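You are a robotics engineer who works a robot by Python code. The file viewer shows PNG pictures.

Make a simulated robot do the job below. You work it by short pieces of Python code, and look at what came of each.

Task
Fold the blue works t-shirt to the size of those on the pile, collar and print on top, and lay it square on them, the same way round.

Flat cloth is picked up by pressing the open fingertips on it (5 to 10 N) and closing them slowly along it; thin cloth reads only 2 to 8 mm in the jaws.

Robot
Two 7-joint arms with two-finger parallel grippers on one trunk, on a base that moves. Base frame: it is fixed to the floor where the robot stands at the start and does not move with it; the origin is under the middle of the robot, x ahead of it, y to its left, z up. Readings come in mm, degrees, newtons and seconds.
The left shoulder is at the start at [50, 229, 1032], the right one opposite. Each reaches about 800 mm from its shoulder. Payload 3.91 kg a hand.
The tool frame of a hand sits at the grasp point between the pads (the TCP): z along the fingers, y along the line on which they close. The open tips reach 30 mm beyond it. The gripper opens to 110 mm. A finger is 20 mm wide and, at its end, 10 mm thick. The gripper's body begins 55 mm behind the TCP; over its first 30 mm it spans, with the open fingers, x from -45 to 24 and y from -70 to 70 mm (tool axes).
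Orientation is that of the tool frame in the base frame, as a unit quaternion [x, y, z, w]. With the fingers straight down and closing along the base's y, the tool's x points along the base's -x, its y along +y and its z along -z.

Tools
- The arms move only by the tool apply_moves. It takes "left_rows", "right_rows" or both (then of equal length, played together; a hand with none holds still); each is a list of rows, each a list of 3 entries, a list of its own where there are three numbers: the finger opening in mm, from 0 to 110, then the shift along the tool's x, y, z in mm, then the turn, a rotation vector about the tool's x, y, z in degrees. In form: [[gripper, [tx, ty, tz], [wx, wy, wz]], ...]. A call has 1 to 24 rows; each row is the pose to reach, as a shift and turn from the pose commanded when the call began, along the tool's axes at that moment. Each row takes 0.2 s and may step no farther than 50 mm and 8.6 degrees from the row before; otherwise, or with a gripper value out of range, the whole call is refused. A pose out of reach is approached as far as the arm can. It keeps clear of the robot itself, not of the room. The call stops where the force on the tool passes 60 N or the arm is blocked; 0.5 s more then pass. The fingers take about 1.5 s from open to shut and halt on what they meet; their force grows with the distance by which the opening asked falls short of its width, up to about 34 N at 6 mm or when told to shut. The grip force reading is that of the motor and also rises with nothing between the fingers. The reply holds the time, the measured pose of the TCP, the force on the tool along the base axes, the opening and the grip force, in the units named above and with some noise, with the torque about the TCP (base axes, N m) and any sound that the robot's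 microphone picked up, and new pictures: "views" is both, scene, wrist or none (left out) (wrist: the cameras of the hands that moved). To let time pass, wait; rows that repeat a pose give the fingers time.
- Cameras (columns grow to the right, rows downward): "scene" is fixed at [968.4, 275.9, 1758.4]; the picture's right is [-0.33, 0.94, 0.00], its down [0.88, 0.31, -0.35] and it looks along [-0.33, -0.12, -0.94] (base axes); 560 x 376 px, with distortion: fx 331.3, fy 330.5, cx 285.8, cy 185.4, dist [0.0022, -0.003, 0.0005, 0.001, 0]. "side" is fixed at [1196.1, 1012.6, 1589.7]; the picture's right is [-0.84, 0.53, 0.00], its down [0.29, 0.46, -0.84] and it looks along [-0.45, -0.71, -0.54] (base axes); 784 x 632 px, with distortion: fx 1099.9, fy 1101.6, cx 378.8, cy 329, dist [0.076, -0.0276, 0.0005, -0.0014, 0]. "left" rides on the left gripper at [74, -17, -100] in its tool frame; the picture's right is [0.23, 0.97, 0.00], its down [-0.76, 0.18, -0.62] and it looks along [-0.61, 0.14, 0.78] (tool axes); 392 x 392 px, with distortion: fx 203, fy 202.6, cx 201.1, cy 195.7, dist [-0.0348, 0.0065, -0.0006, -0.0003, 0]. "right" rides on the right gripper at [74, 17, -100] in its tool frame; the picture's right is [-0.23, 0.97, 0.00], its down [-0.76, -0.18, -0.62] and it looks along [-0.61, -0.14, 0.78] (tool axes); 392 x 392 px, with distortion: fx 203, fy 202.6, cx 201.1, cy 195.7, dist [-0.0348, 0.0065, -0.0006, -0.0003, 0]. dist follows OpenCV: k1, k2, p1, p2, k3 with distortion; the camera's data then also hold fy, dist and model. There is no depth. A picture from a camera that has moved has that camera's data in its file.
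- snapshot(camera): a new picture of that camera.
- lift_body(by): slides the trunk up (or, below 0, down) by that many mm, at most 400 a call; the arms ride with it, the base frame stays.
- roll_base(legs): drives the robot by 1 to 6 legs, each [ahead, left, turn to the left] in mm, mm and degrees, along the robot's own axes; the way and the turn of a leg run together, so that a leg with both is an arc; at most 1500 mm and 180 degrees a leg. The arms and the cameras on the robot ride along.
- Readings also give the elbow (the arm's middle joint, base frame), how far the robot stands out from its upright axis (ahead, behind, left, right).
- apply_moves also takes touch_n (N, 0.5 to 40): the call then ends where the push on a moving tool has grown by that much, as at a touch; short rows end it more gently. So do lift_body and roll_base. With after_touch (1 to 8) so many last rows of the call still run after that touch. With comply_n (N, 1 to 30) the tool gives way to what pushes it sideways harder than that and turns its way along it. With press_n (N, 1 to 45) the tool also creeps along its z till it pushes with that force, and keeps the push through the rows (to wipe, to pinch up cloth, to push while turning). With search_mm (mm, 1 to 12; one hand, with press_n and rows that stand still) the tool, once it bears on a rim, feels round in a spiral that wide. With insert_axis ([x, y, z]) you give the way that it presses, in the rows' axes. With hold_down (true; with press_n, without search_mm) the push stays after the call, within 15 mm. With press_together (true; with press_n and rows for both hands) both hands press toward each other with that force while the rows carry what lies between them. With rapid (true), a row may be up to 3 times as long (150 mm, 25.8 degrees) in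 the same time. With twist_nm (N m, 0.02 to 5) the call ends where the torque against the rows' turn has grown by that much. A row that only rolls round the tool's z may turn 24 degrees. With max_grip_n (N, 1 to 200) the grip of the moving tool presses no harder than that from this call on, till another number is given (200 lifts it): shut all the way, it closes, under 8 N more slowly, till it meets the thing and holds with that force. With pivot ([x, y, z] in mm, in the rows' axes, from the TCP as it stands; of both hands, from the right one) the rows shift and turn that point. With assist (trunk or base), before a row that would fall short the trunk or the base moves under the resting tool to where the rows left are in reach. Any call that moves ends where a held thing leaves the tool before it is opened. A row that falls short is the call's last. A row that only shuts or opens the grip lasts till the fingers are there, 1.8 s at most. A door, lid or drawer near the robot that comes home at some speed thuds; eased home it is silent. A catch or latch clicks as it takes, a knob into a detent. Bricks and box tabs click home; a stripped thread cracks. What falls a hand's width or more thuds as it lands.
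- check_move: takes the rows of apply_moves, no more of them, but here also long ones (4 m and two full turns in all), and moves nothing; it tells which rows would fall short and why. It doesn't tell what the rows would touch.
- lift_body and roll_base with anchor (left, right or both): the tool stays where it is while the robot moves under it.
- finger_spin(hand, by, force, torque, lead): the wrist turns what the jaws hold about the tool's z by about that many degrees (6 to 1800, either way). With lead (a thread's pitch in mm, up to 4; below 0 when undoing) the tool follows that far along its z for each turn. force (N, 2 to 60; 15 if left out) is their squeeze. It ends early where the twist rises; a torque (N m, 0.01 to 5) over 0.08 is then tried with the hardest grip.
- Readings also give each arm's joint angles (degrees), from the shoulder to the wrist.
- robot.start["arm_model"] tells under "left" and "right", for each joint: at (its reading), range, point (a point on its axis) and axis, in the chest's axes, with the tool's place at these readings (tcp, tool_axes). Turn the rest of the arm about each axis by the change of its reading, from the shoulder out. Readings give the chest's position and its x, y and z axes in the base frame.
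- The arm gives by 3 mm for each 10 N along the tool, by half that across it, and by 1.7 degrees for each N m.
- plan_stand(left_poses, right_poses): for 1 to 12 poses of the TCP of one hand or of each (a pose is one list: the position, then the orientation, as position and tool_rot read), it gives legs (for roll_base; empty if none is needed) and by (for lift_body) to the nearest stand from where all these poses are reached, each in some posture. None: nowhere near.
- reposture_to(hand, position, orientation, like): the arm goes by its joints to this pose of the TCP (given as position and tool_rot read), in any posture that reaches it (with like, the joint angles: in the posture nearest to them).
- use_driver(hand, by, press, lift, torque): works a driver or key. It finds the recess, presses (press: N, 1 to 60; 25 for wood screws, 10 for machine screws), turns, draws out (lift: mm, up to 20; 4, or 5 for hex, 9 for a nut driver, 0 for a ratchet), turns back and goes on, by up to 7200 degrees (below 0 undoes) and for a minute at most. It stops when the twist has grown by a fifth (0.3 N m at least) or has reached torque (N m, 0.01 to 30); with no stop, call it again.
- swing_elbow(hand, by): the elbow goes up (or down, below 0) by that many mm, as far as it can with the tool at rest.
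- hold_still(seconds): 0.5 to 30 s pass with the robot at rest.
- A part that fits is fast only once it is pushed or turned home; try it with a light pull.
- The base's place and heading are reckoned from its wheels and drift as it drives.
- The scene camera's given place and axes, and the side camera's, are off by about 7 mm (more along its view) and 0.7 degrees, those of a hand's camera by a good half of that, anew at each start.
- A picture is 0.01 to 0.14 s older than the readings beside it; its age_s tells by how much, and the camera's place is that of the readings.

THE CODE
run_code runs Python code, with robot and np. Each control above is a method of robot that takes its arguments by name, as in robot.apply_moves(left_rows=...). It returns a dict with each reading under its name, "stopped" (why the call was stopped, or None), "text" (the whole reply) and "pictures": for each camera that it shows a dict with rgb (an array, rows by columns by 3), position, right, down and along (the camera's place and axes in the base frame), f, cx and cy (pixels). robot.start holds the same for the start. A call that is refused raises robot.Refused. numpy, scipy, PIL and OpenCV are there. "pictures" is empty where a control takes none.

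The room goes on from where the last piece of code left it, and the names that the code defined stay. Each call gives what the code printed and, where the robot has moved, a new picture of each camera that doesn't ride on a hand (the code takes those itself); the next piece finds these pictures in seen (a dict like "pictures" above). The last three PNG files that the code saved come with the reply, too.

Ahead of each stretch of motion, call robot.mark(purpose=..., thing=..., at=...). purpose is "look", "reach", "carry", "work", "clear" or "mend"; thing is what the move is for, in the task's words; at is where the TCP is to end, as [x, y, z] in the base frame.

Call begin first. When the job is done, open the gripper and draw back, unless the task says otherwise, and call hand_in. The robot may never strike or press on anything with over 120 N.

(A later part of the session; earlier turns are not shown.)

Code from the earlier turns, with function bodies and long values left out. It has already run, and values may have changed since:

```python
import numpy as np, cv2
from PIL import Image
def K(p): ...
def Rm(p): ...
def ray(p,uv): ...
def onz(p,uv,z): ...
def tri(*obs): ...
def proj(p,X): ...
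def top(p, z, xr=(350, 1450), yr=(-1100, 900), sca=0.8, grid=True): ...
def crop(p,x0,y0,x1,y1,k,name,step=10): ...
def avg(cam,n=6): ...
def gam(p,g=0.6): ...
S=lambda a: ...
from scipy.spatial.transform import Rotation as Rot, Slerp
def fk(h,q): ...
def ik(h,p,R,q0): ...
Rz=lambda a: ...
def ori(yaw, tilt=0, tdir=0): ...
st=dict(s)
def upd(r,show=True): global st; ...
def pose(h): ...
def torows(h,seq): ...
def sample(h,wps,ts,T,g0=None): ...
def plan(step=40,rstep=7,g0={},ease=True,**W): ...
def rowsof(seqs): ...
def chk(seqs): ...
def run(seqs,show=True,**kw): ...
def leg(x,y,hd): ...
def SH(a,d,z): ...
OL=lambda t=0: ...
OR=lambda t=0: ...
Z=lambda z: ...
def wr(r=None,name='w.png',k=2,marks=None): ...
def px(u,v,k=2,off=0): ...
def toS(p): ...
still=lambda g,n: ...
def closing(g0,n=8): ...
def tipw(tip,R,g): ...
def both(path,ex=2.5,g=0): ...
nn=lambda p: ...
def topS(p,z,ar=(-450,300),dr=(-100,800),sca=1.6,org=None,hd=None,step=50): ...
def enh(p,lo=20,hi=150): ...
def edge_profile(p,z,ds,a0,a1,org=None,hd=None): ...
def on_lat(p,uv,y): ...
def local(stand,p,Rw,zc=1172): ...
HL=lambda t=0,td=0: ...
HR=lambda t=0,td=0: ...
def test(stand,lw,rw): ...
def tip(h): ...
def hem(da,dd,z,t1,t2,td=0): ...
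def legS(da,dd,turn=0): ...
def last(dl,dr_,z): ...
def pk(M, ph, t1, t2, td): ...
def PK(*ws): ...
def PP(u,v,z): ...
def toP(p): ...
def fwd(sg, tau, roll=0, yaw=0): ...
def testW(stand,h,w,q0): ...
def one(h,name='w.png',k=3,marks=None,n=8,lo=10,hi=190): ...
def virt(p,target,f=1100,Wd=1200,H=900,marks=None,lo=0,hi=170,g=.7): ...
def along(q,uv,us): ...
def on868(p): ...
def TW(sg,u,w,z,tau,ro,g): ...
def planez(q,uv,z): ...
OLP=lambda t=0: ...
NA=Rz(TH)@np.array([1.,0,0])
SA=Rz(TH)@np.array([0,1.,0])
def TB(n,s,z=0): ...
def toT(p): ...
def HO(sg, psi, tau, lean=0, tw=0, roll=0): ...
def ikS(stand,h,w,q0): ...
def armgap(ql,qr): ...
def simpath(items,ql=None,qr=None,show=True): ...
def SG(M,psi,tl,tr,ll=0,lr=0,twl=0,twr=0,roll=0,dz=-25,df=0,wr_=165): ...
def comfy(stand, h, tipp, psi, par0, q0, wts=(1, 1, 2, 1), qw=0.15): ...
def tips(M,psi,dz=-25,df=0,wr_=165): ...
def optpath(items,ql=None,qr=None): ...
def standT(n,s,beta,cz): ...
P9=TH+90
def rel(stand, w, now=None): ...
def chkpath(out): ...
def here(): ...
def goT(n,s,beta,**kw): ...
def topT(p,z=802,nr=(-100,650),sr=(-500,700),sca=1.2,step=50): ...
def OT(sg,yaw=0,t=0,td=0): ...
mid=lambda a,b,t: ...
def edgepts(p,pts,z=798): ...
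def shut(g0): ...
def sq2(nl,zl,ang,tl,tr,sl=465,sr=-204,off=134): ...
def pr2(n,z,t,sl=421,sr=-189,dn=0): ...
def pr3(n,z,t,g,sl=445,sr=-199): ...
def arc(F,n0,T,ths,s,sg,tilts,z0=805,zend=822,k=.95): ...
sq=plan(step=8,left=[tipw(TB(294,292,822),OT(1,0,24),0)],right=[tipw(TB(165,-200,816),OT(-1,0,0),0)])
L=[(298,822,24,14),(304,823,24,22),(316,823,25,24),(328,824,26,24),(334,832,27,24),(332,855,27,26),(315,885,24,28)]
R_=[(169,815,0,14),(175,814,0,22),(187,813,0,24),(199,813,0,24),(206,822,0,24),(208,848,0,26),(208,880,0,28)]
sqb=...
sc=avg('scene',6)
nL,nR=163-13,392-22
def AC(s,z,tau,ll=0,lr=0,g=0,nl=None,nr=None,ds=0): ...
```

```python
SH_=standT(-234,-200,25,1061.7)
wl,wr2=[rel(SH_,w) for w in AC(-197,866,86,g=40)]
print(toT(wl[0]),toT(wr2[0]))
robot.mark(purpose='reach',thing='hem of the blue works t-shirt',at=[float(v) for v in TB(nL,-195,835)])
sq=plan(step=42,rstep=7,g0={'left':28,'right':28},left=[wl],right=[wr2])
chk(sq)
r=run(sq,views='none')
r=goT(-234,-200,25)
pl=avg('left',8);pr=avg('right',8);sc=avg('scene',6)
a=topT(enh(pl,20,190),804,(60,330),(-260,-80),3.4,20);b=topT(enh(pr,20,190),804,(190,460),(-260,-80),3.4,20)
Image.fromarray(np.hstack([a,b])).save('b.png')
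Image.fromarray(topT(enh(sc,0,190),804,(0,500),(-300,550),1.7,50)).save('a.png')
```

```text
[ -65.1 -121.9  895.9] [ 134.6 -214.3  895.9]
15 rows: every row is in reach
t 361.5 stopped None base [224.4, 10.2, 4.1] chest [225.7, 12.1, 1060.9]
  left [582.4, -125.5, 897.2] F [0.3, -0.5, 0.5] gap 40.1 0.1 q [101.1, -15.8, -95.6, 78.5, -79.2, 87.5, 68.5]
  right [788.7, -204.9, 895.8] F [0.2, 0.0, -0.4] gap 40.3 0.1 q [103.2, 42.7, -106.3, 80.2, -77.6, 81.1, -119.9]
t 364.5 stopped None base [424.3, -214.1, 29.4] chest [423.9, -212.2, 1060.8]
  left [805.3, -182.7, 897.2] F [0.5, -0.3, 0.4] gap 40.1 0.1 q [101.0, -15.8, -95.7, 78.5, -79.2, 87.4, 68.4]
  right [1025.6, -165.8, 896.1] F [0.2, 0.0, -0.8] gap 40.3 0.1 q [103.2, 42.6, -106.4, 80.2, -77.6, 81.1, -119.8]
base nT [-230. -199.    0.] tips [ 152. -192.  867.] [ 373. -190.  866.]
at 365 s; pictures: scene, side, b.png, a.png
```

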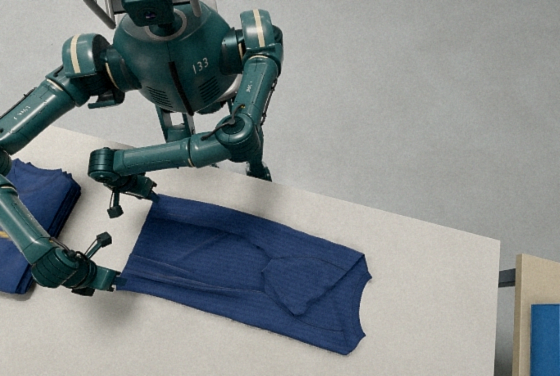

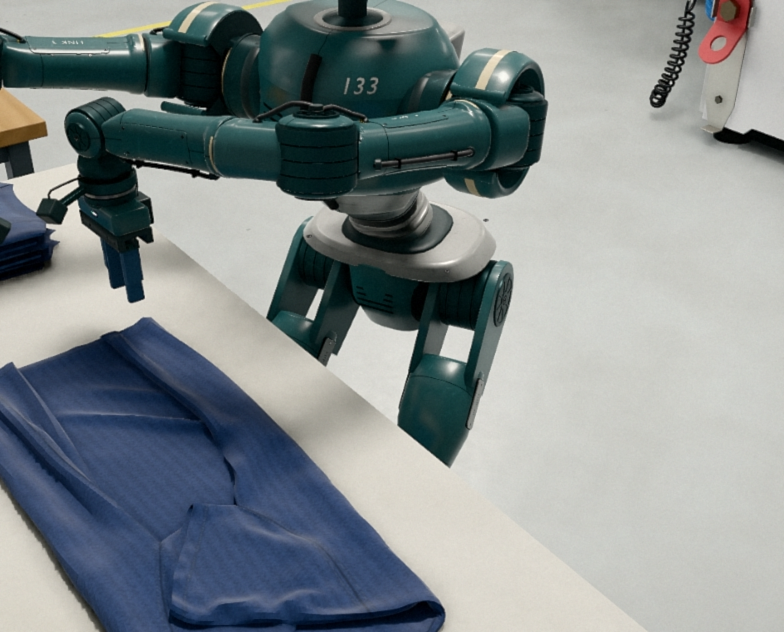

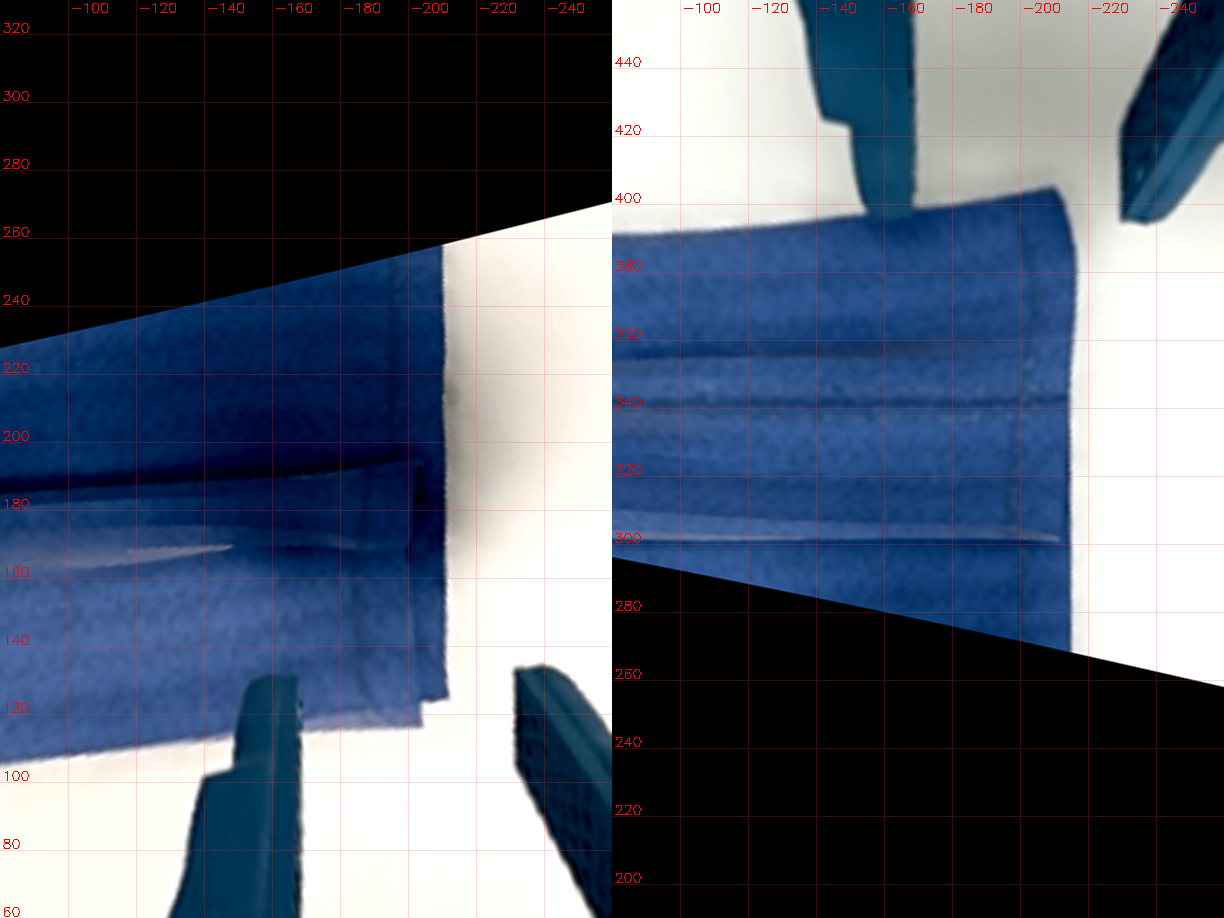

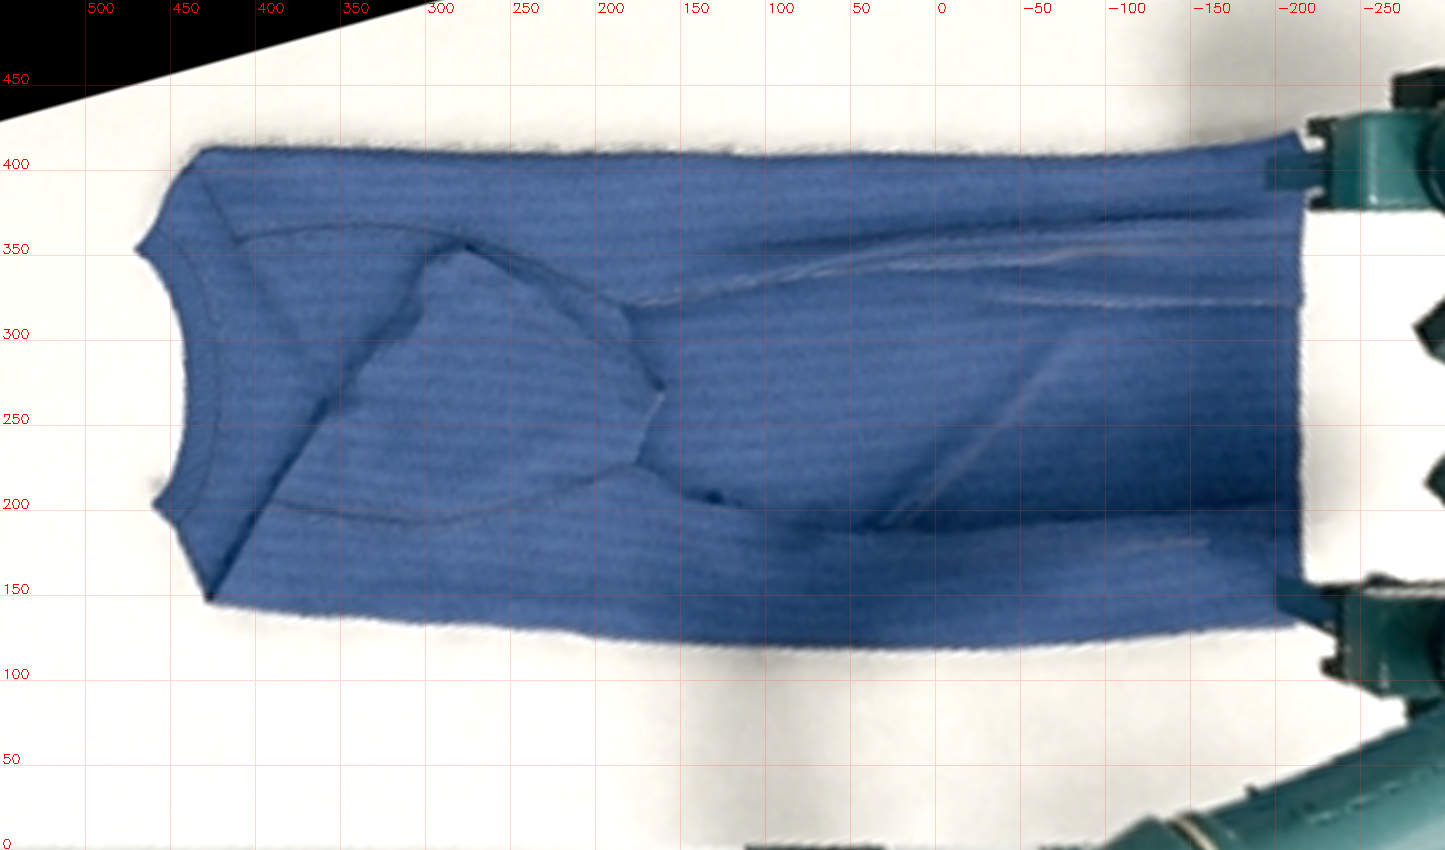

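```python
wl,wr2=AC(-194,814,86,g=40,nl=148,nr=375,ds=-4)
sq=plan(step=30,g0={'left':40,'right':40},left=[wl],right=[wr2]);chk(sq)
r=run(sq,views='none')
t0={h:(np.array(st[h+'_ft_force']),np.array(st[h+'_torque'])) for h in('left','right')}
r=upd(robot.apply_moves(left_rows=still(40,6),right_rows=still(40,6),press_n=7,views='none'))
def cop(h):
    F=np.array(st[h+'_ft_force'])-t0[h][0];T=np.array(st[h+'_torque'])-t0[h][1];p,R_=pose(h)
    T=T-np.cross(30e-3*R_[:,2],F)   # torque about the tips' middle
    return F.round(1),'bearing point along s, n (mm):',round(1e3*(T@NA)/F[2],1),round(-1e3*(T@SA)/F[2],1)
for h in('left','right'): print(toT(tip(h)).round(1),cop(h))
o=wr()
```

```text
2 rows: every row is in reach
t 365.5 stopped None base [424.5, -214.2, 29.5] chest [424.2, -212.5, 1060.8]
  left [800.7, -185.5, 843.4] F [0.5, -0.1, 0.4] gap 40.1 0.0 q [96.2, -16.6, -100.9, 79.6, -83.2, 82.5, 69.7]
  right [1028.0, -174.1, 843.4] F [0.0, 0.0, -0.4] gap 40.3 0.1 q [97.7, 43.8, -107.4, 80.5, -80.3, 75.4, -119.7]
t 366.9 stopped None base [424.5, -214.3, 29.5] chest [423.4, -212.7, 1061.0]
  left [801.2, -185.4, 832.9] F [1.6, 0.2, 6.1] gap 40.3 0.2 q [95.2, -16.9, -102.0, 79.2, -84.1, 81.5, 69.7]
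  right [1028.1, -173.4, 833.1] F [-0.3, -1.7, 6.4] gap 40.1 0.0 q [96.4, 43.6, -107.5, 80.2, -80.9, 74.1, -119.8]
[ 148.2 -193.8  803. ] (array([1.1, 0.3, 5.7]), 'bearing point along s, n (mm):', np.float64(19.5), np.float64(-6.2))
[ 375.3 -197.3  803.2] (array([-0.3, -1.7,  6.8]), 'bearing point along s, n (mm):', np.float64(24.5), np.float64(-2.8))
at 367 s; pictures: scene, side, w.png
```

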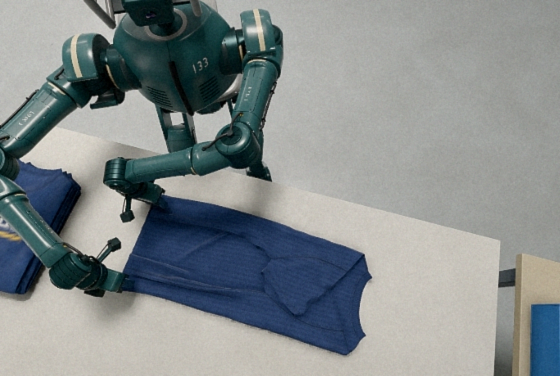

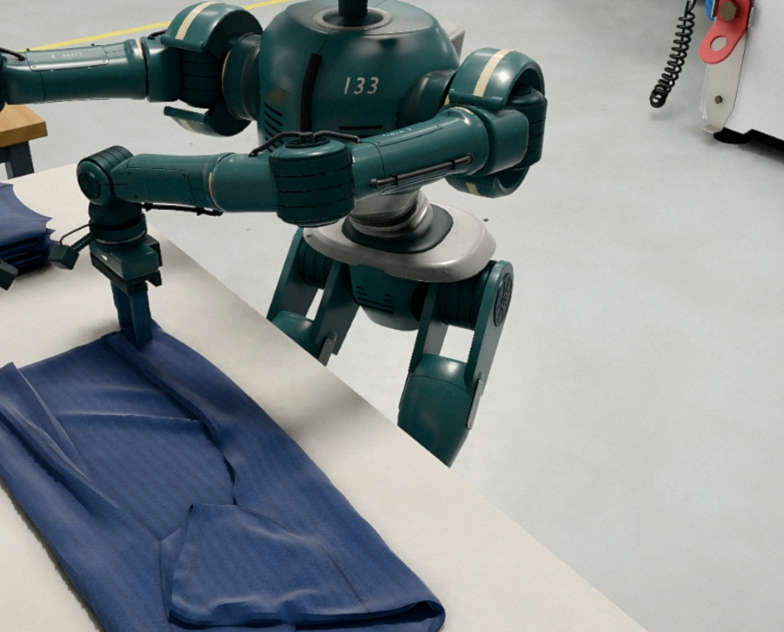

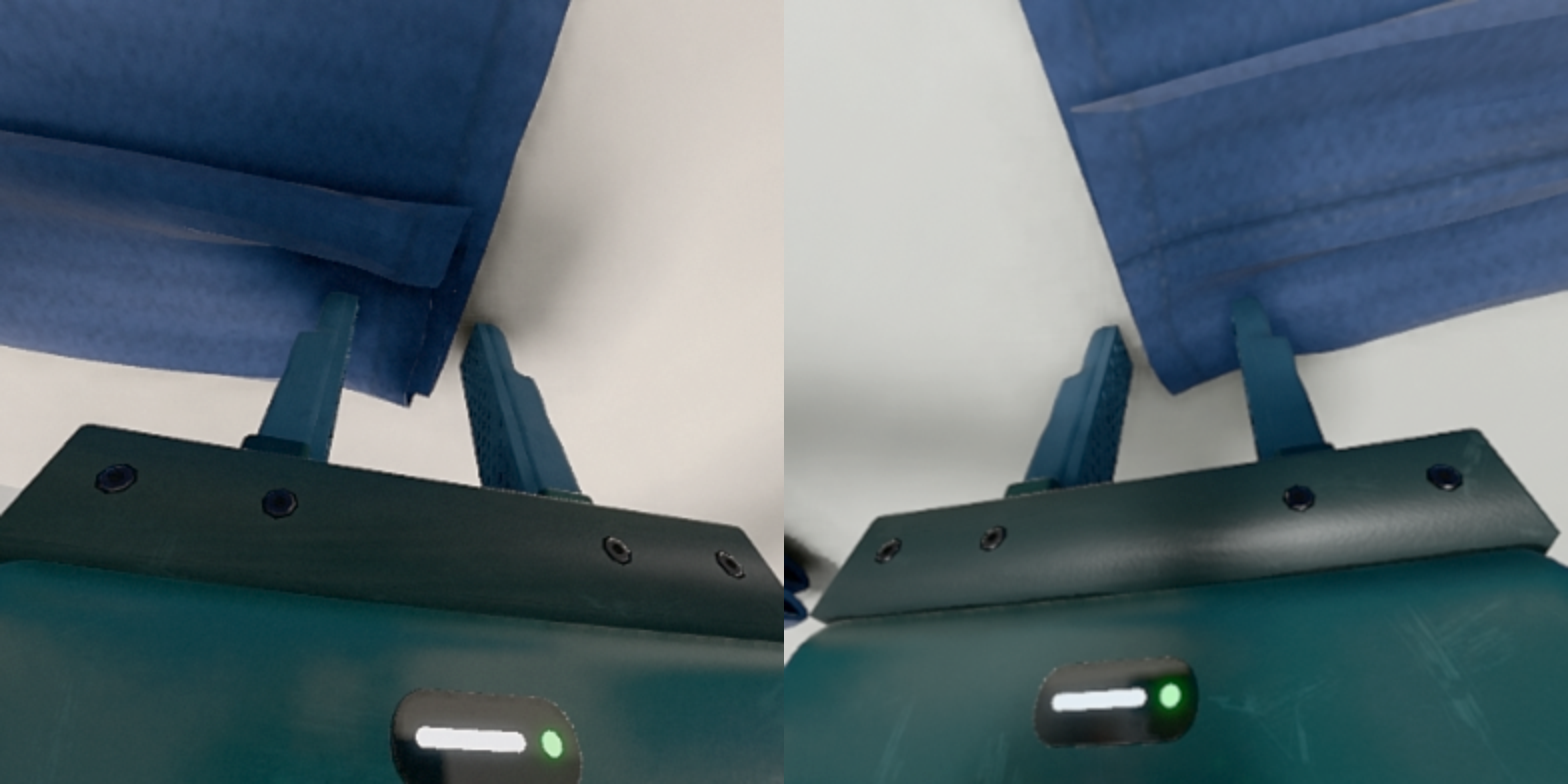

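```python
def scoop(h,gs,ths,th0,dirn,g0):
    # dirn +1: the cloth's inside lies toward +s; keeps the inner tip's height
    sg=1 if h=='left' else -1;p0=tip(h);R0h=pose(h)[1];out=[]
    for g,th in zip(gs,ths):
        R_=Rot.from_rotvec(NA*np.radians(dirn*(th-th0))).as_matrix()@R0h
        dz=g0/2*np.sin(np.radians(th0))-max(g,6)/2*np.sin(np.radians(th))
        out.append(tipw(p0+Z(dz),R_,g))
    return out
gs=[40,40,33,26,19,12,0,0,0];ths=[5.5,6.5,7.2,8,9,10,10,10,10]
sq={h:scoop(h,gs,ths,4,1,40) for h in('left','right')}
print(sq['left'][-1][1][:,2]@SA,sq['right'][-1][1][:,2]@SA);chk(sq)
r=run(sq,press_n=7,views='none')
for h in('left','right'): print(toT(tip(h)).round(1),cop(h))
o=wr()
```

```text
0.17765748844295523 0.1816514031683146
9 rows: every row is in reach
t 369.5 stopped None base [424.5, -214.2, 29.5] chest [423.4, -212.4, 1060.8]
  left [801.5, -187.2, 833.8] F [1.0, 1.9, 7.4] gap 3.6 33.8 q [96.5, -21.0, -103.5, 75.7, -83.7, 85.6, 69.9]
  right [1028.2, -174.4, 834.3] F [0.7, 2.4, 7.0] gap 3.4 33.5 q [95.1, 47.3, -105.4, 82.3, -79.5, 69.9, -122.0]
[ 148.4 -192.7  804.3] (array([0.5, 2. , 7. ]), 'bearing point along s, n (mm):', np.float64(-3.8), np.float64(2.1))
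[ 375.5 -195.2  804.8] (array([0.7, 2.4, 7.4]), 'bearing point along s, n (mm):', np.float64(-2.7), np.float64(-2.8))
at 370 s; pictures: scene, side, w.png
```

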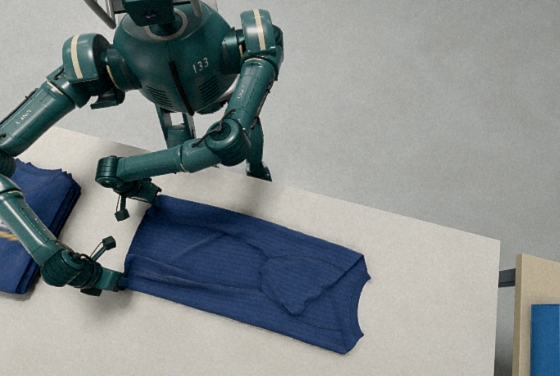

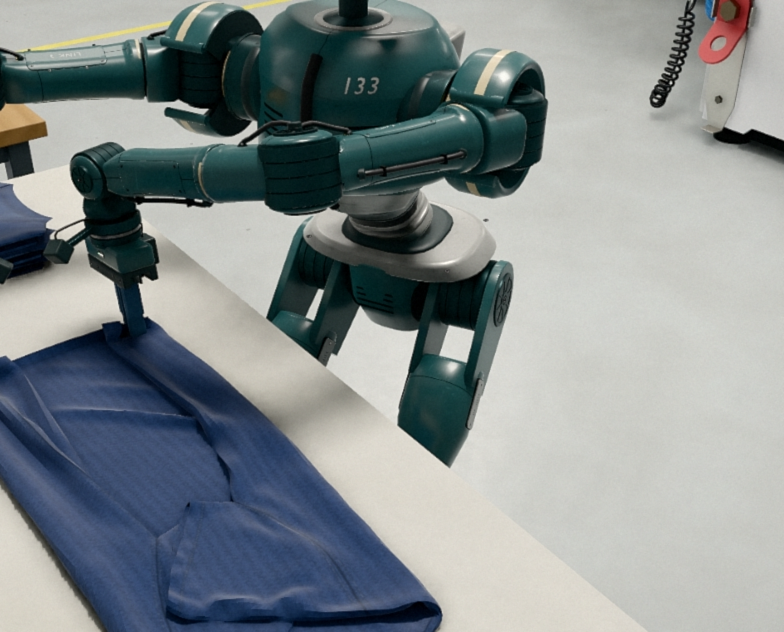

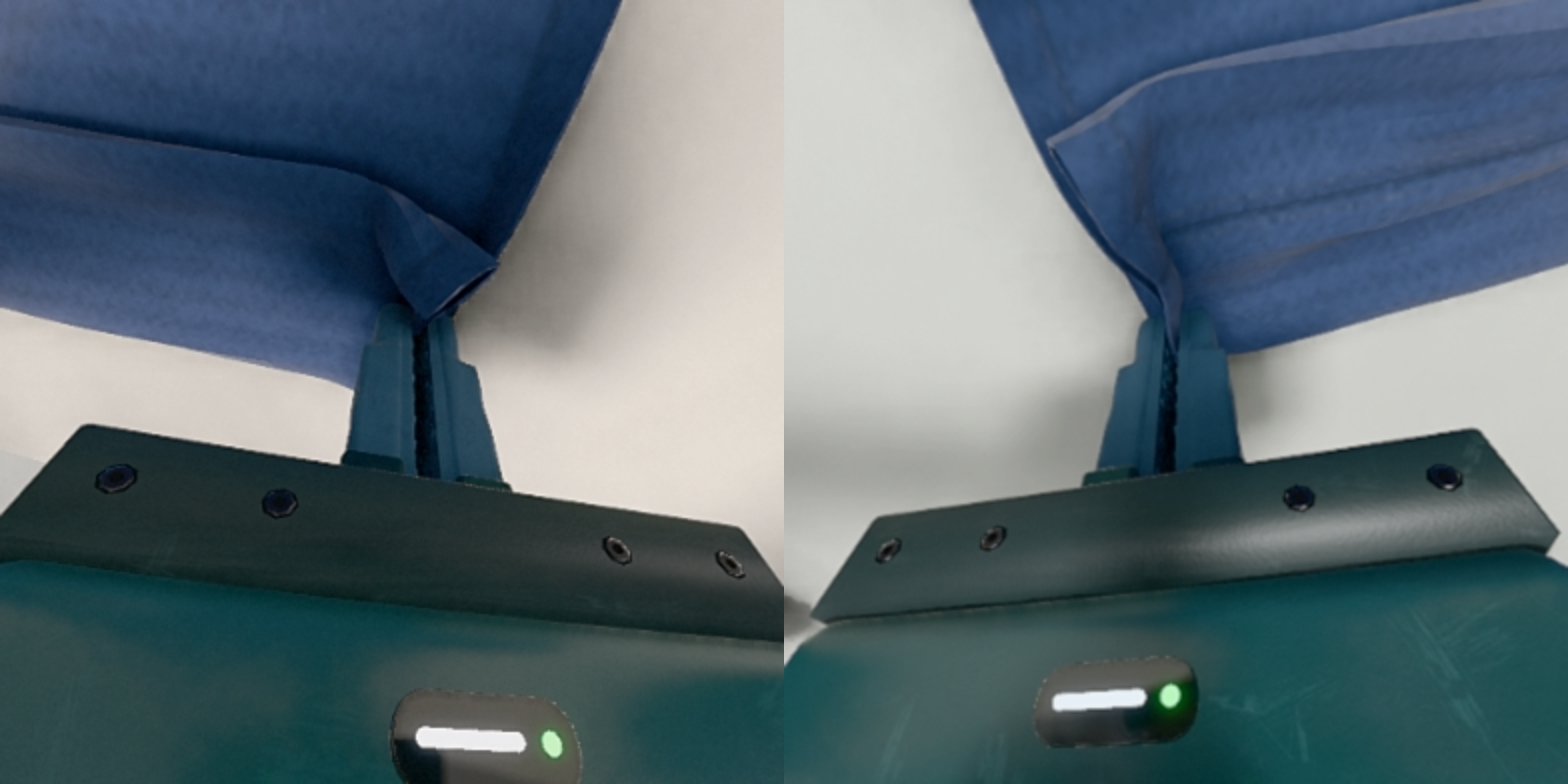

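```python
sc=avg('scene',8);Image.fromarray(topT(enh(sc,0,190),804,(80,460),(250,520),3.5,20)).save('a.png')
robot.mark(purpose='work',thing='cross fold of the blue works t-shirt',at=[float(v) for v in TB(260,390,850)])
ws=[AC(-188,860,82,nl=148,nr=375,ds=-2),AC(-165,930,84,1,1,nl=148,nr=375,ds=-2),AC(-130,985,85,3,3,nl=148,nr=375,ds=-2)]
sq=plan(step=26,**PK(*ws));chk(sq)
r=run(sq,views='none')
o=wr()
```

```text
9 rows: every row is in reach
t 372.5 stopped None base [424.5, -214.2, 29.5] chest [424.2, -212.5, 1060.9]
  left [795.7, -123.4, 1011.6] F [0.5, 0.1, 0.0] gap 3.6 34.7 q [111.5, -5.0, -86.6, 84.0, -73.4, 97.2, 64.3]
  right [1022.6, -108.8, 1009.2] F [0.0, 0.2, -1.1] gap 3.4 33.7 q [110.9, 31.8, -100.4, 68.9, -73.9, 91.8, -117.6]
at 372 s; pictures: scene, side, a.png, w.png
```

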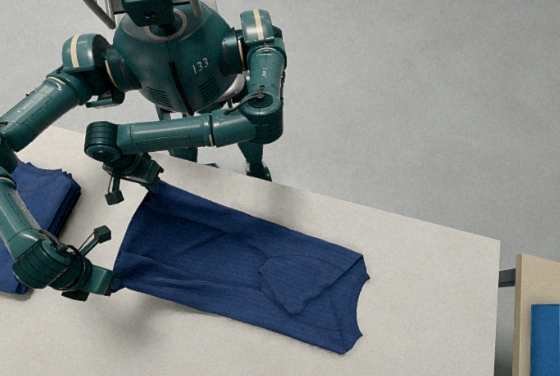

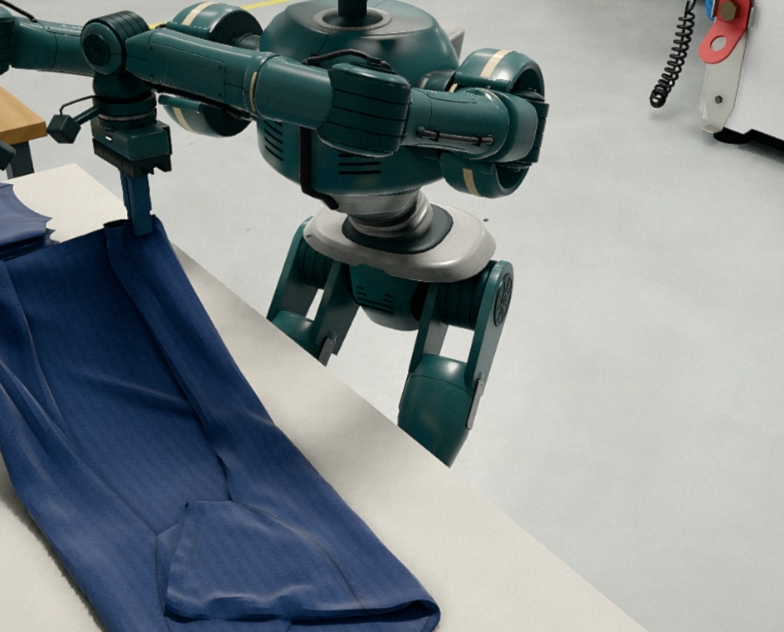

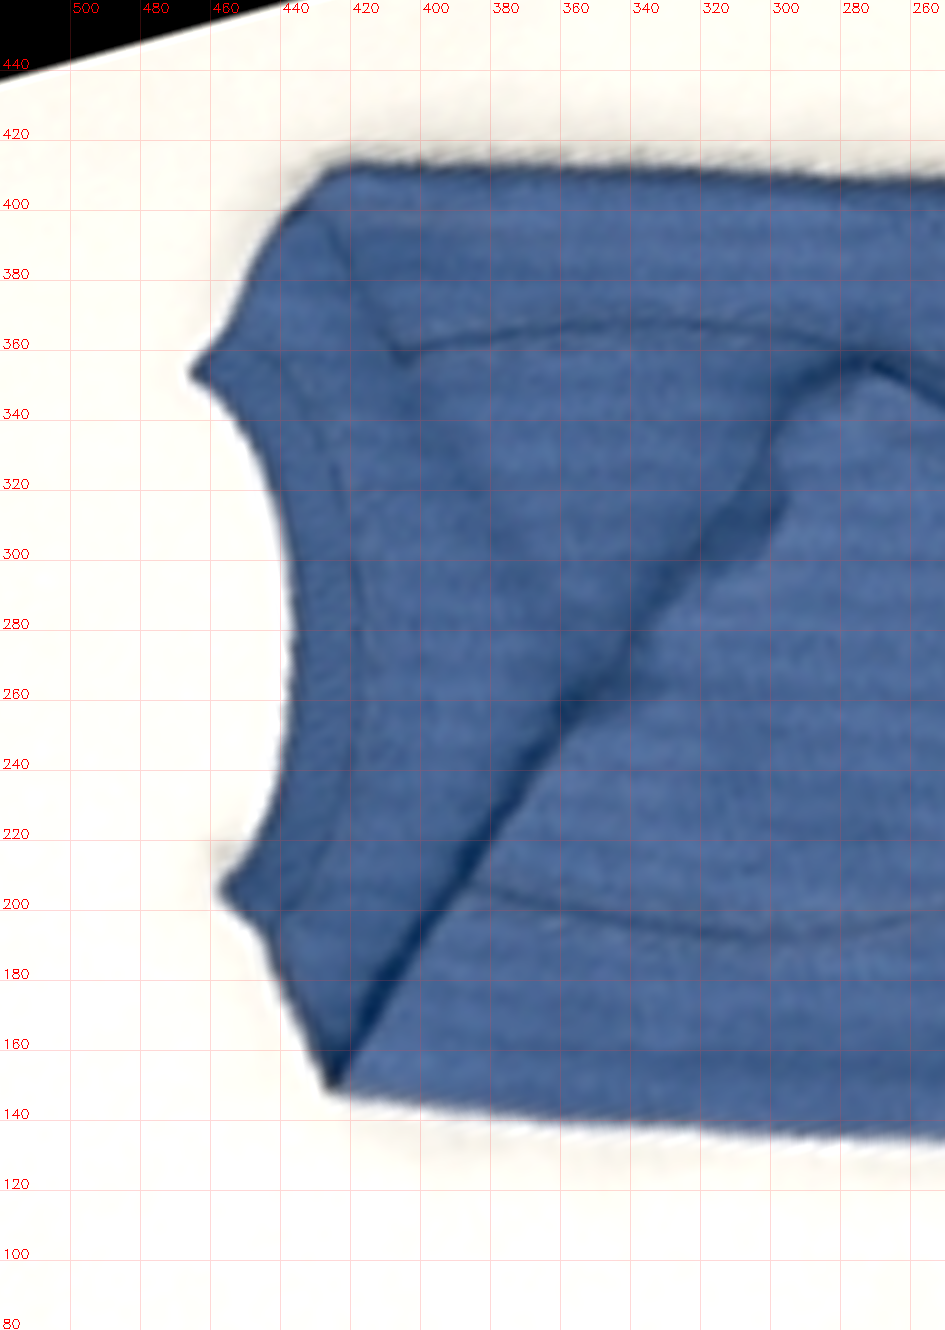

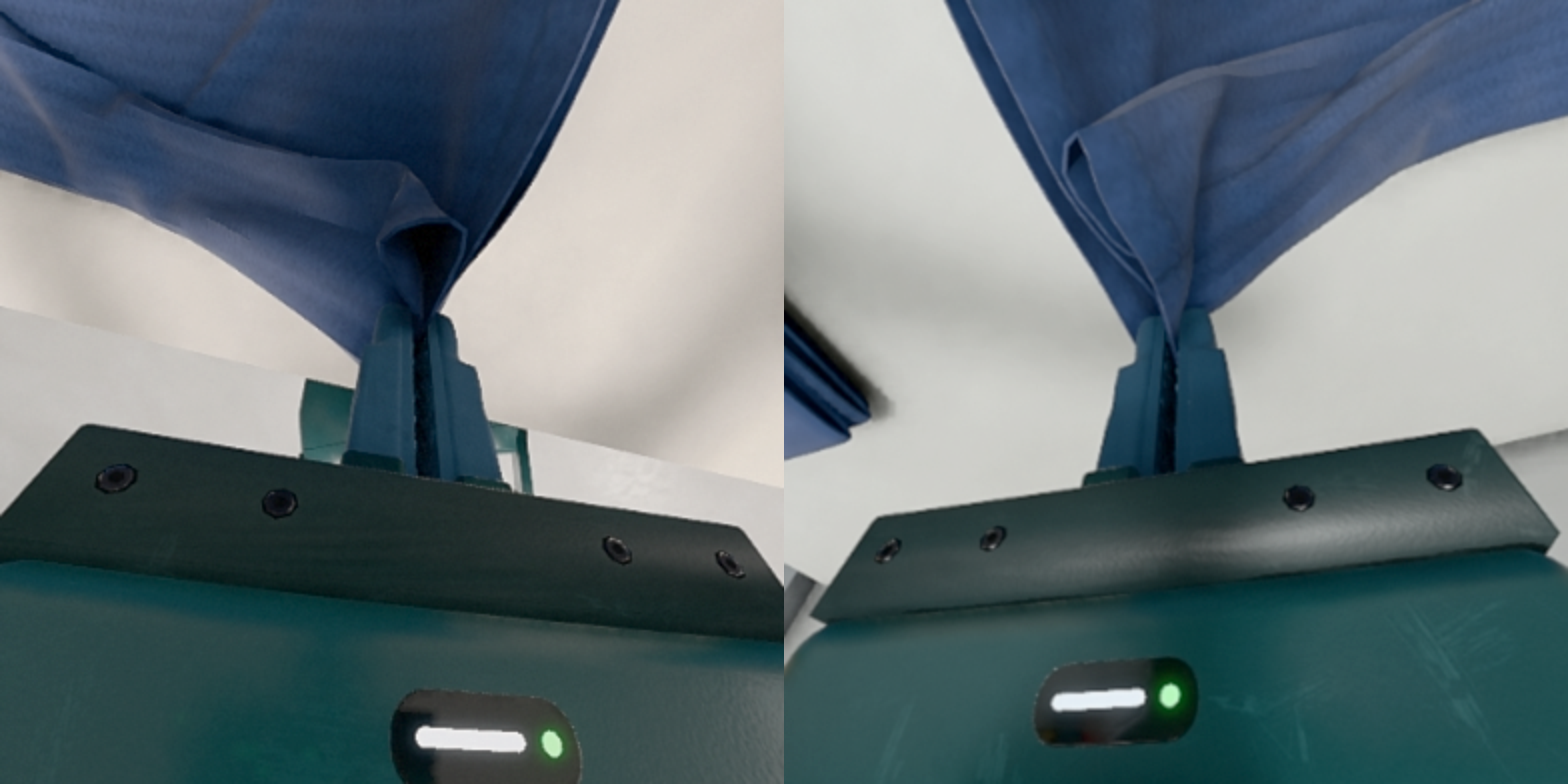

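```python
r=goT(-231,-199+462,25.3)
o=wr()
sc=avg('scene',6);Image.fromarray(topT(enh(sc,0,190),804,(0,500),(-300,550),1.7,50)).save('a.png')
```

```text
t 376.5 stopped None base [396.5, 247.1, 29.3] chest [396.5, 247.3, 1061.1]
  left [768.1, 335.1, 1011.3] F [0.4, -0.2, 0.2] gap 3.6 34.2 q [111.4, -4.7, -86.5, 84.4, -73.5, 96.8, 64.4]
  right [995.3, 348.2, 1009.2] F [-0.3, -0.1, -0.7] gap 3.4 34.1 q [110.9, 31.8, -100.4, 68.8, -73.9, 91.8, -117.6]
base nT [-226.  263.    0.] tips [152. 328. 981.] [380. 325. 979.]
at 377 s; pictures: scene, side, w.png, a.png
```

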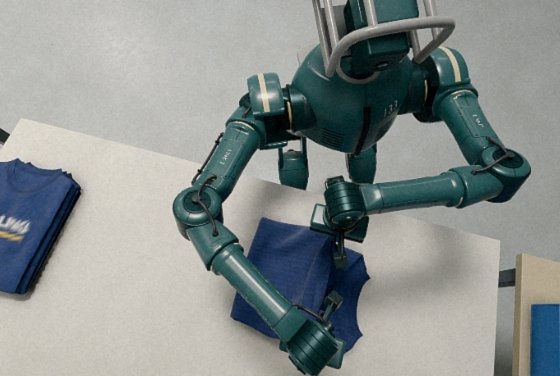

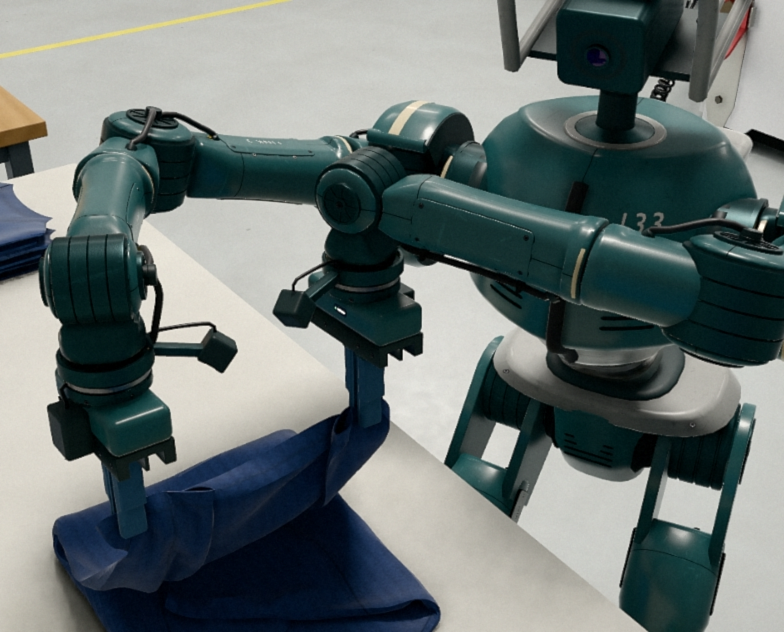

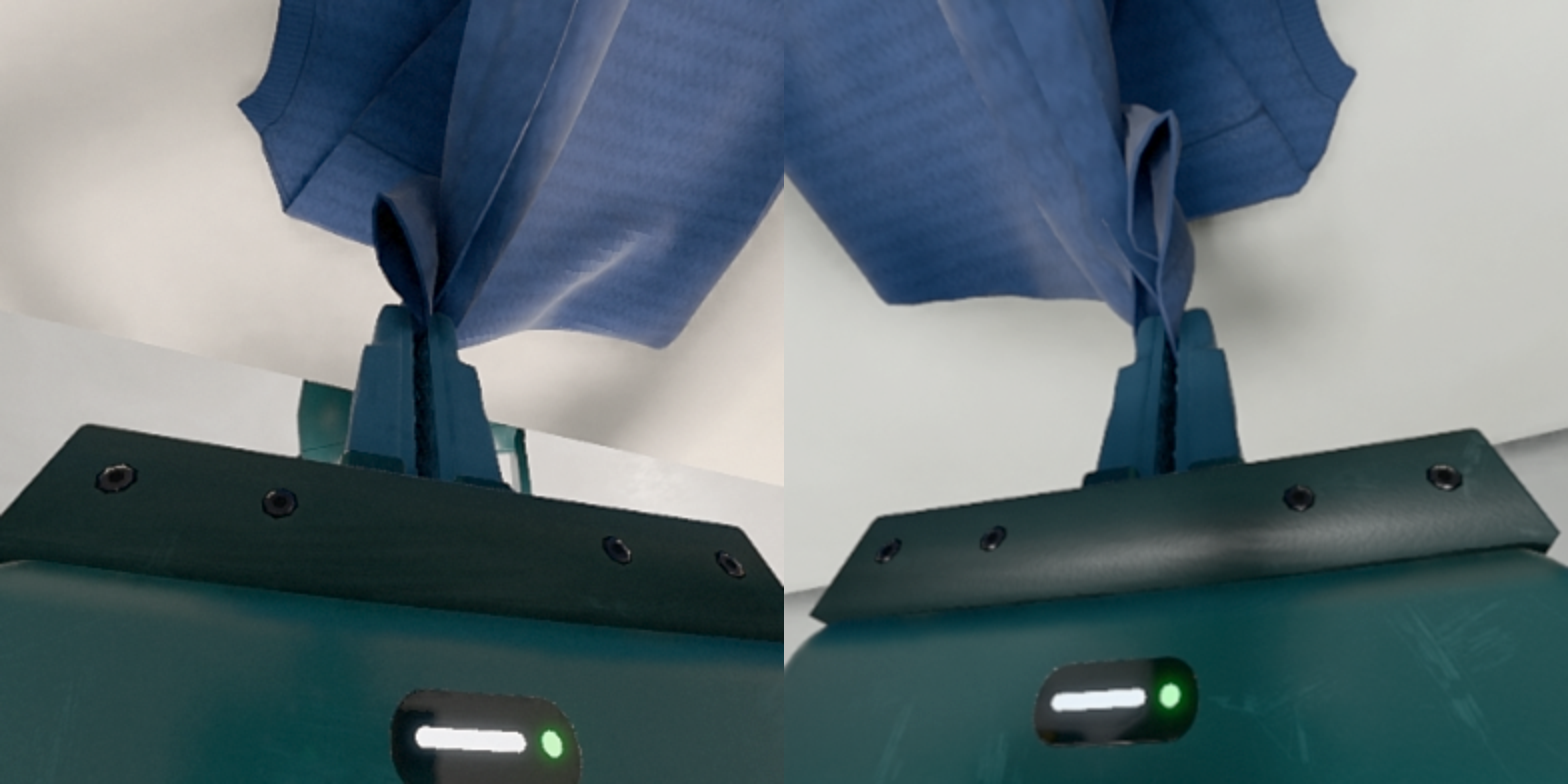

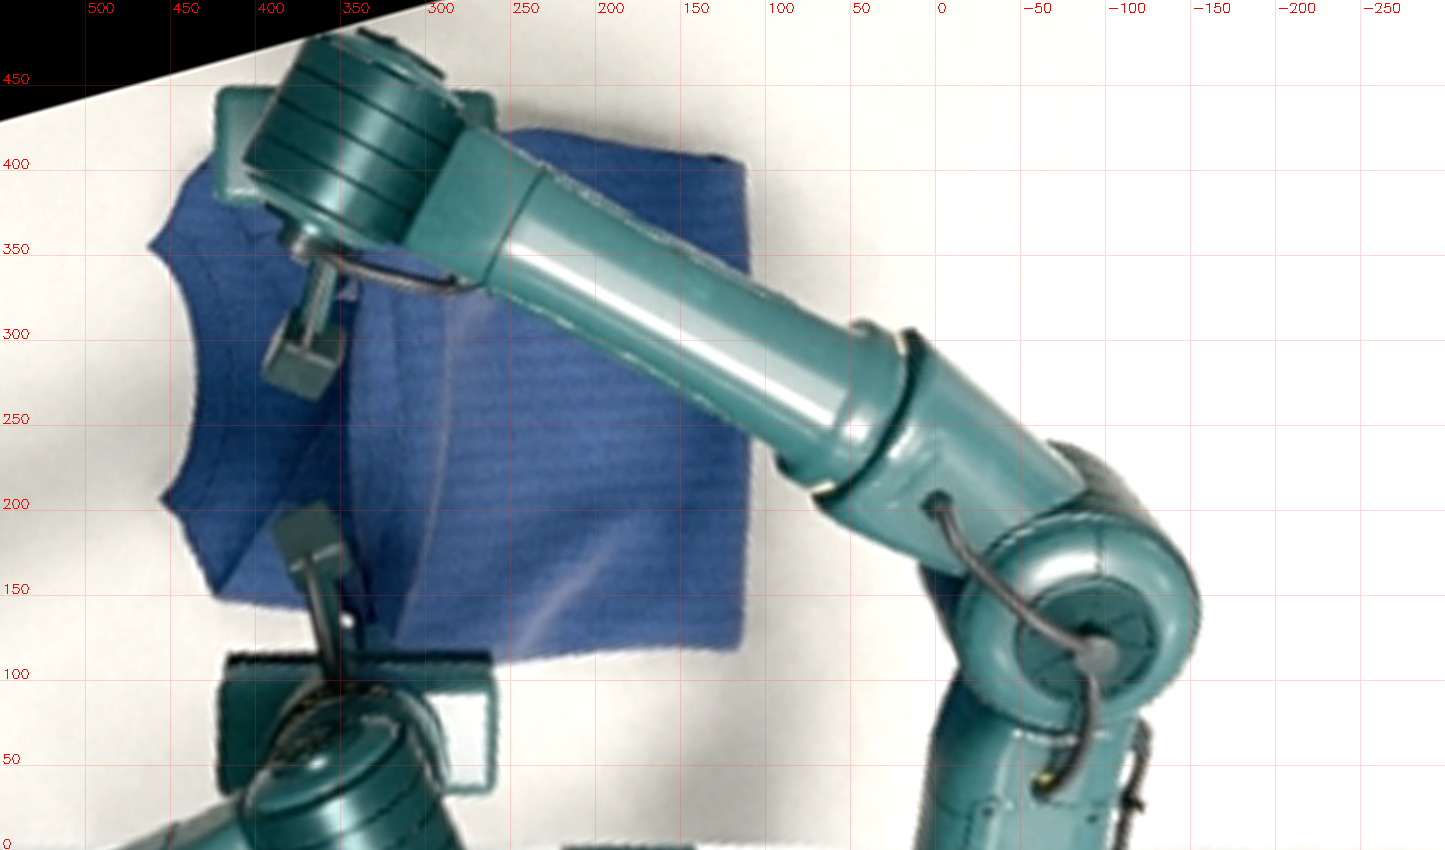

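```python
pl=avg('left',8);pr=avg('right',8)
a=topT(enh(pl,20,190),803,(80,300),(340,500),4,20);b=topT(enh(pr,20,190),803,(240,460),(340,500),4,20)
Image.fromarray(np.hstack([a,b])).save('b.png')
```

```text
at 377 s; pictures: b.png
```

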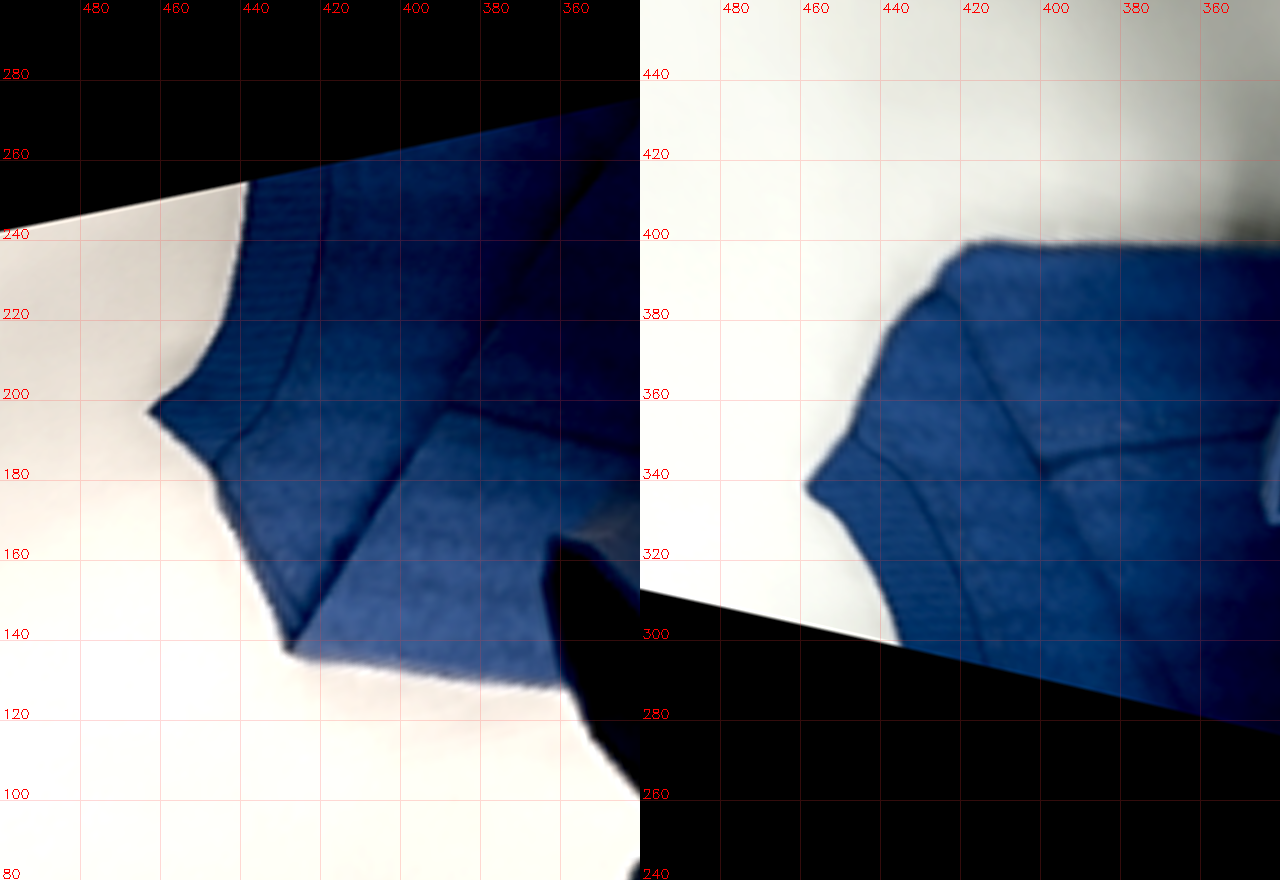

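```python
ws=[AC(362,935,89,2,2,nl=153,nr=379,ds=-1),AC(388,880,93,1,1,nl=154,nr=379,ds=-1),AC(400,824,96,0,0,nl=154,nr=379,ds=0)]
sq=plan(step=24,**PK(*ws));chk(sq)
r=run(sq,views='none')
o=wr()
sc=avg('scene',6);Image.fromarray(topT(enh(sc,0,190),808,(50,500),(50,550),2.4,50)).save('a.png')
```

```text
9 rows: every row is in reach
t 379.0 stopped None base [396.5, 246.9, 29.3] chest [396.6, 247.0, 1061.1]
  left [766.2, 413.2, 854.2] F [0.6, -0.3, 0.8] gap 3.4 34.2 q [92.4, 12.5, -95.9, 96.0, -85.1, 79.3, 57.6]
  right [990.6, 428.0, 853.9] F [0.1, 0.1, -0.3] gap 3.4 33.9 q [94.3, 10.7, -105.7, 46.8, -79.6, 87.0, -119.9]
at 379 s; pictures: scene, side, w.png, a.png
```

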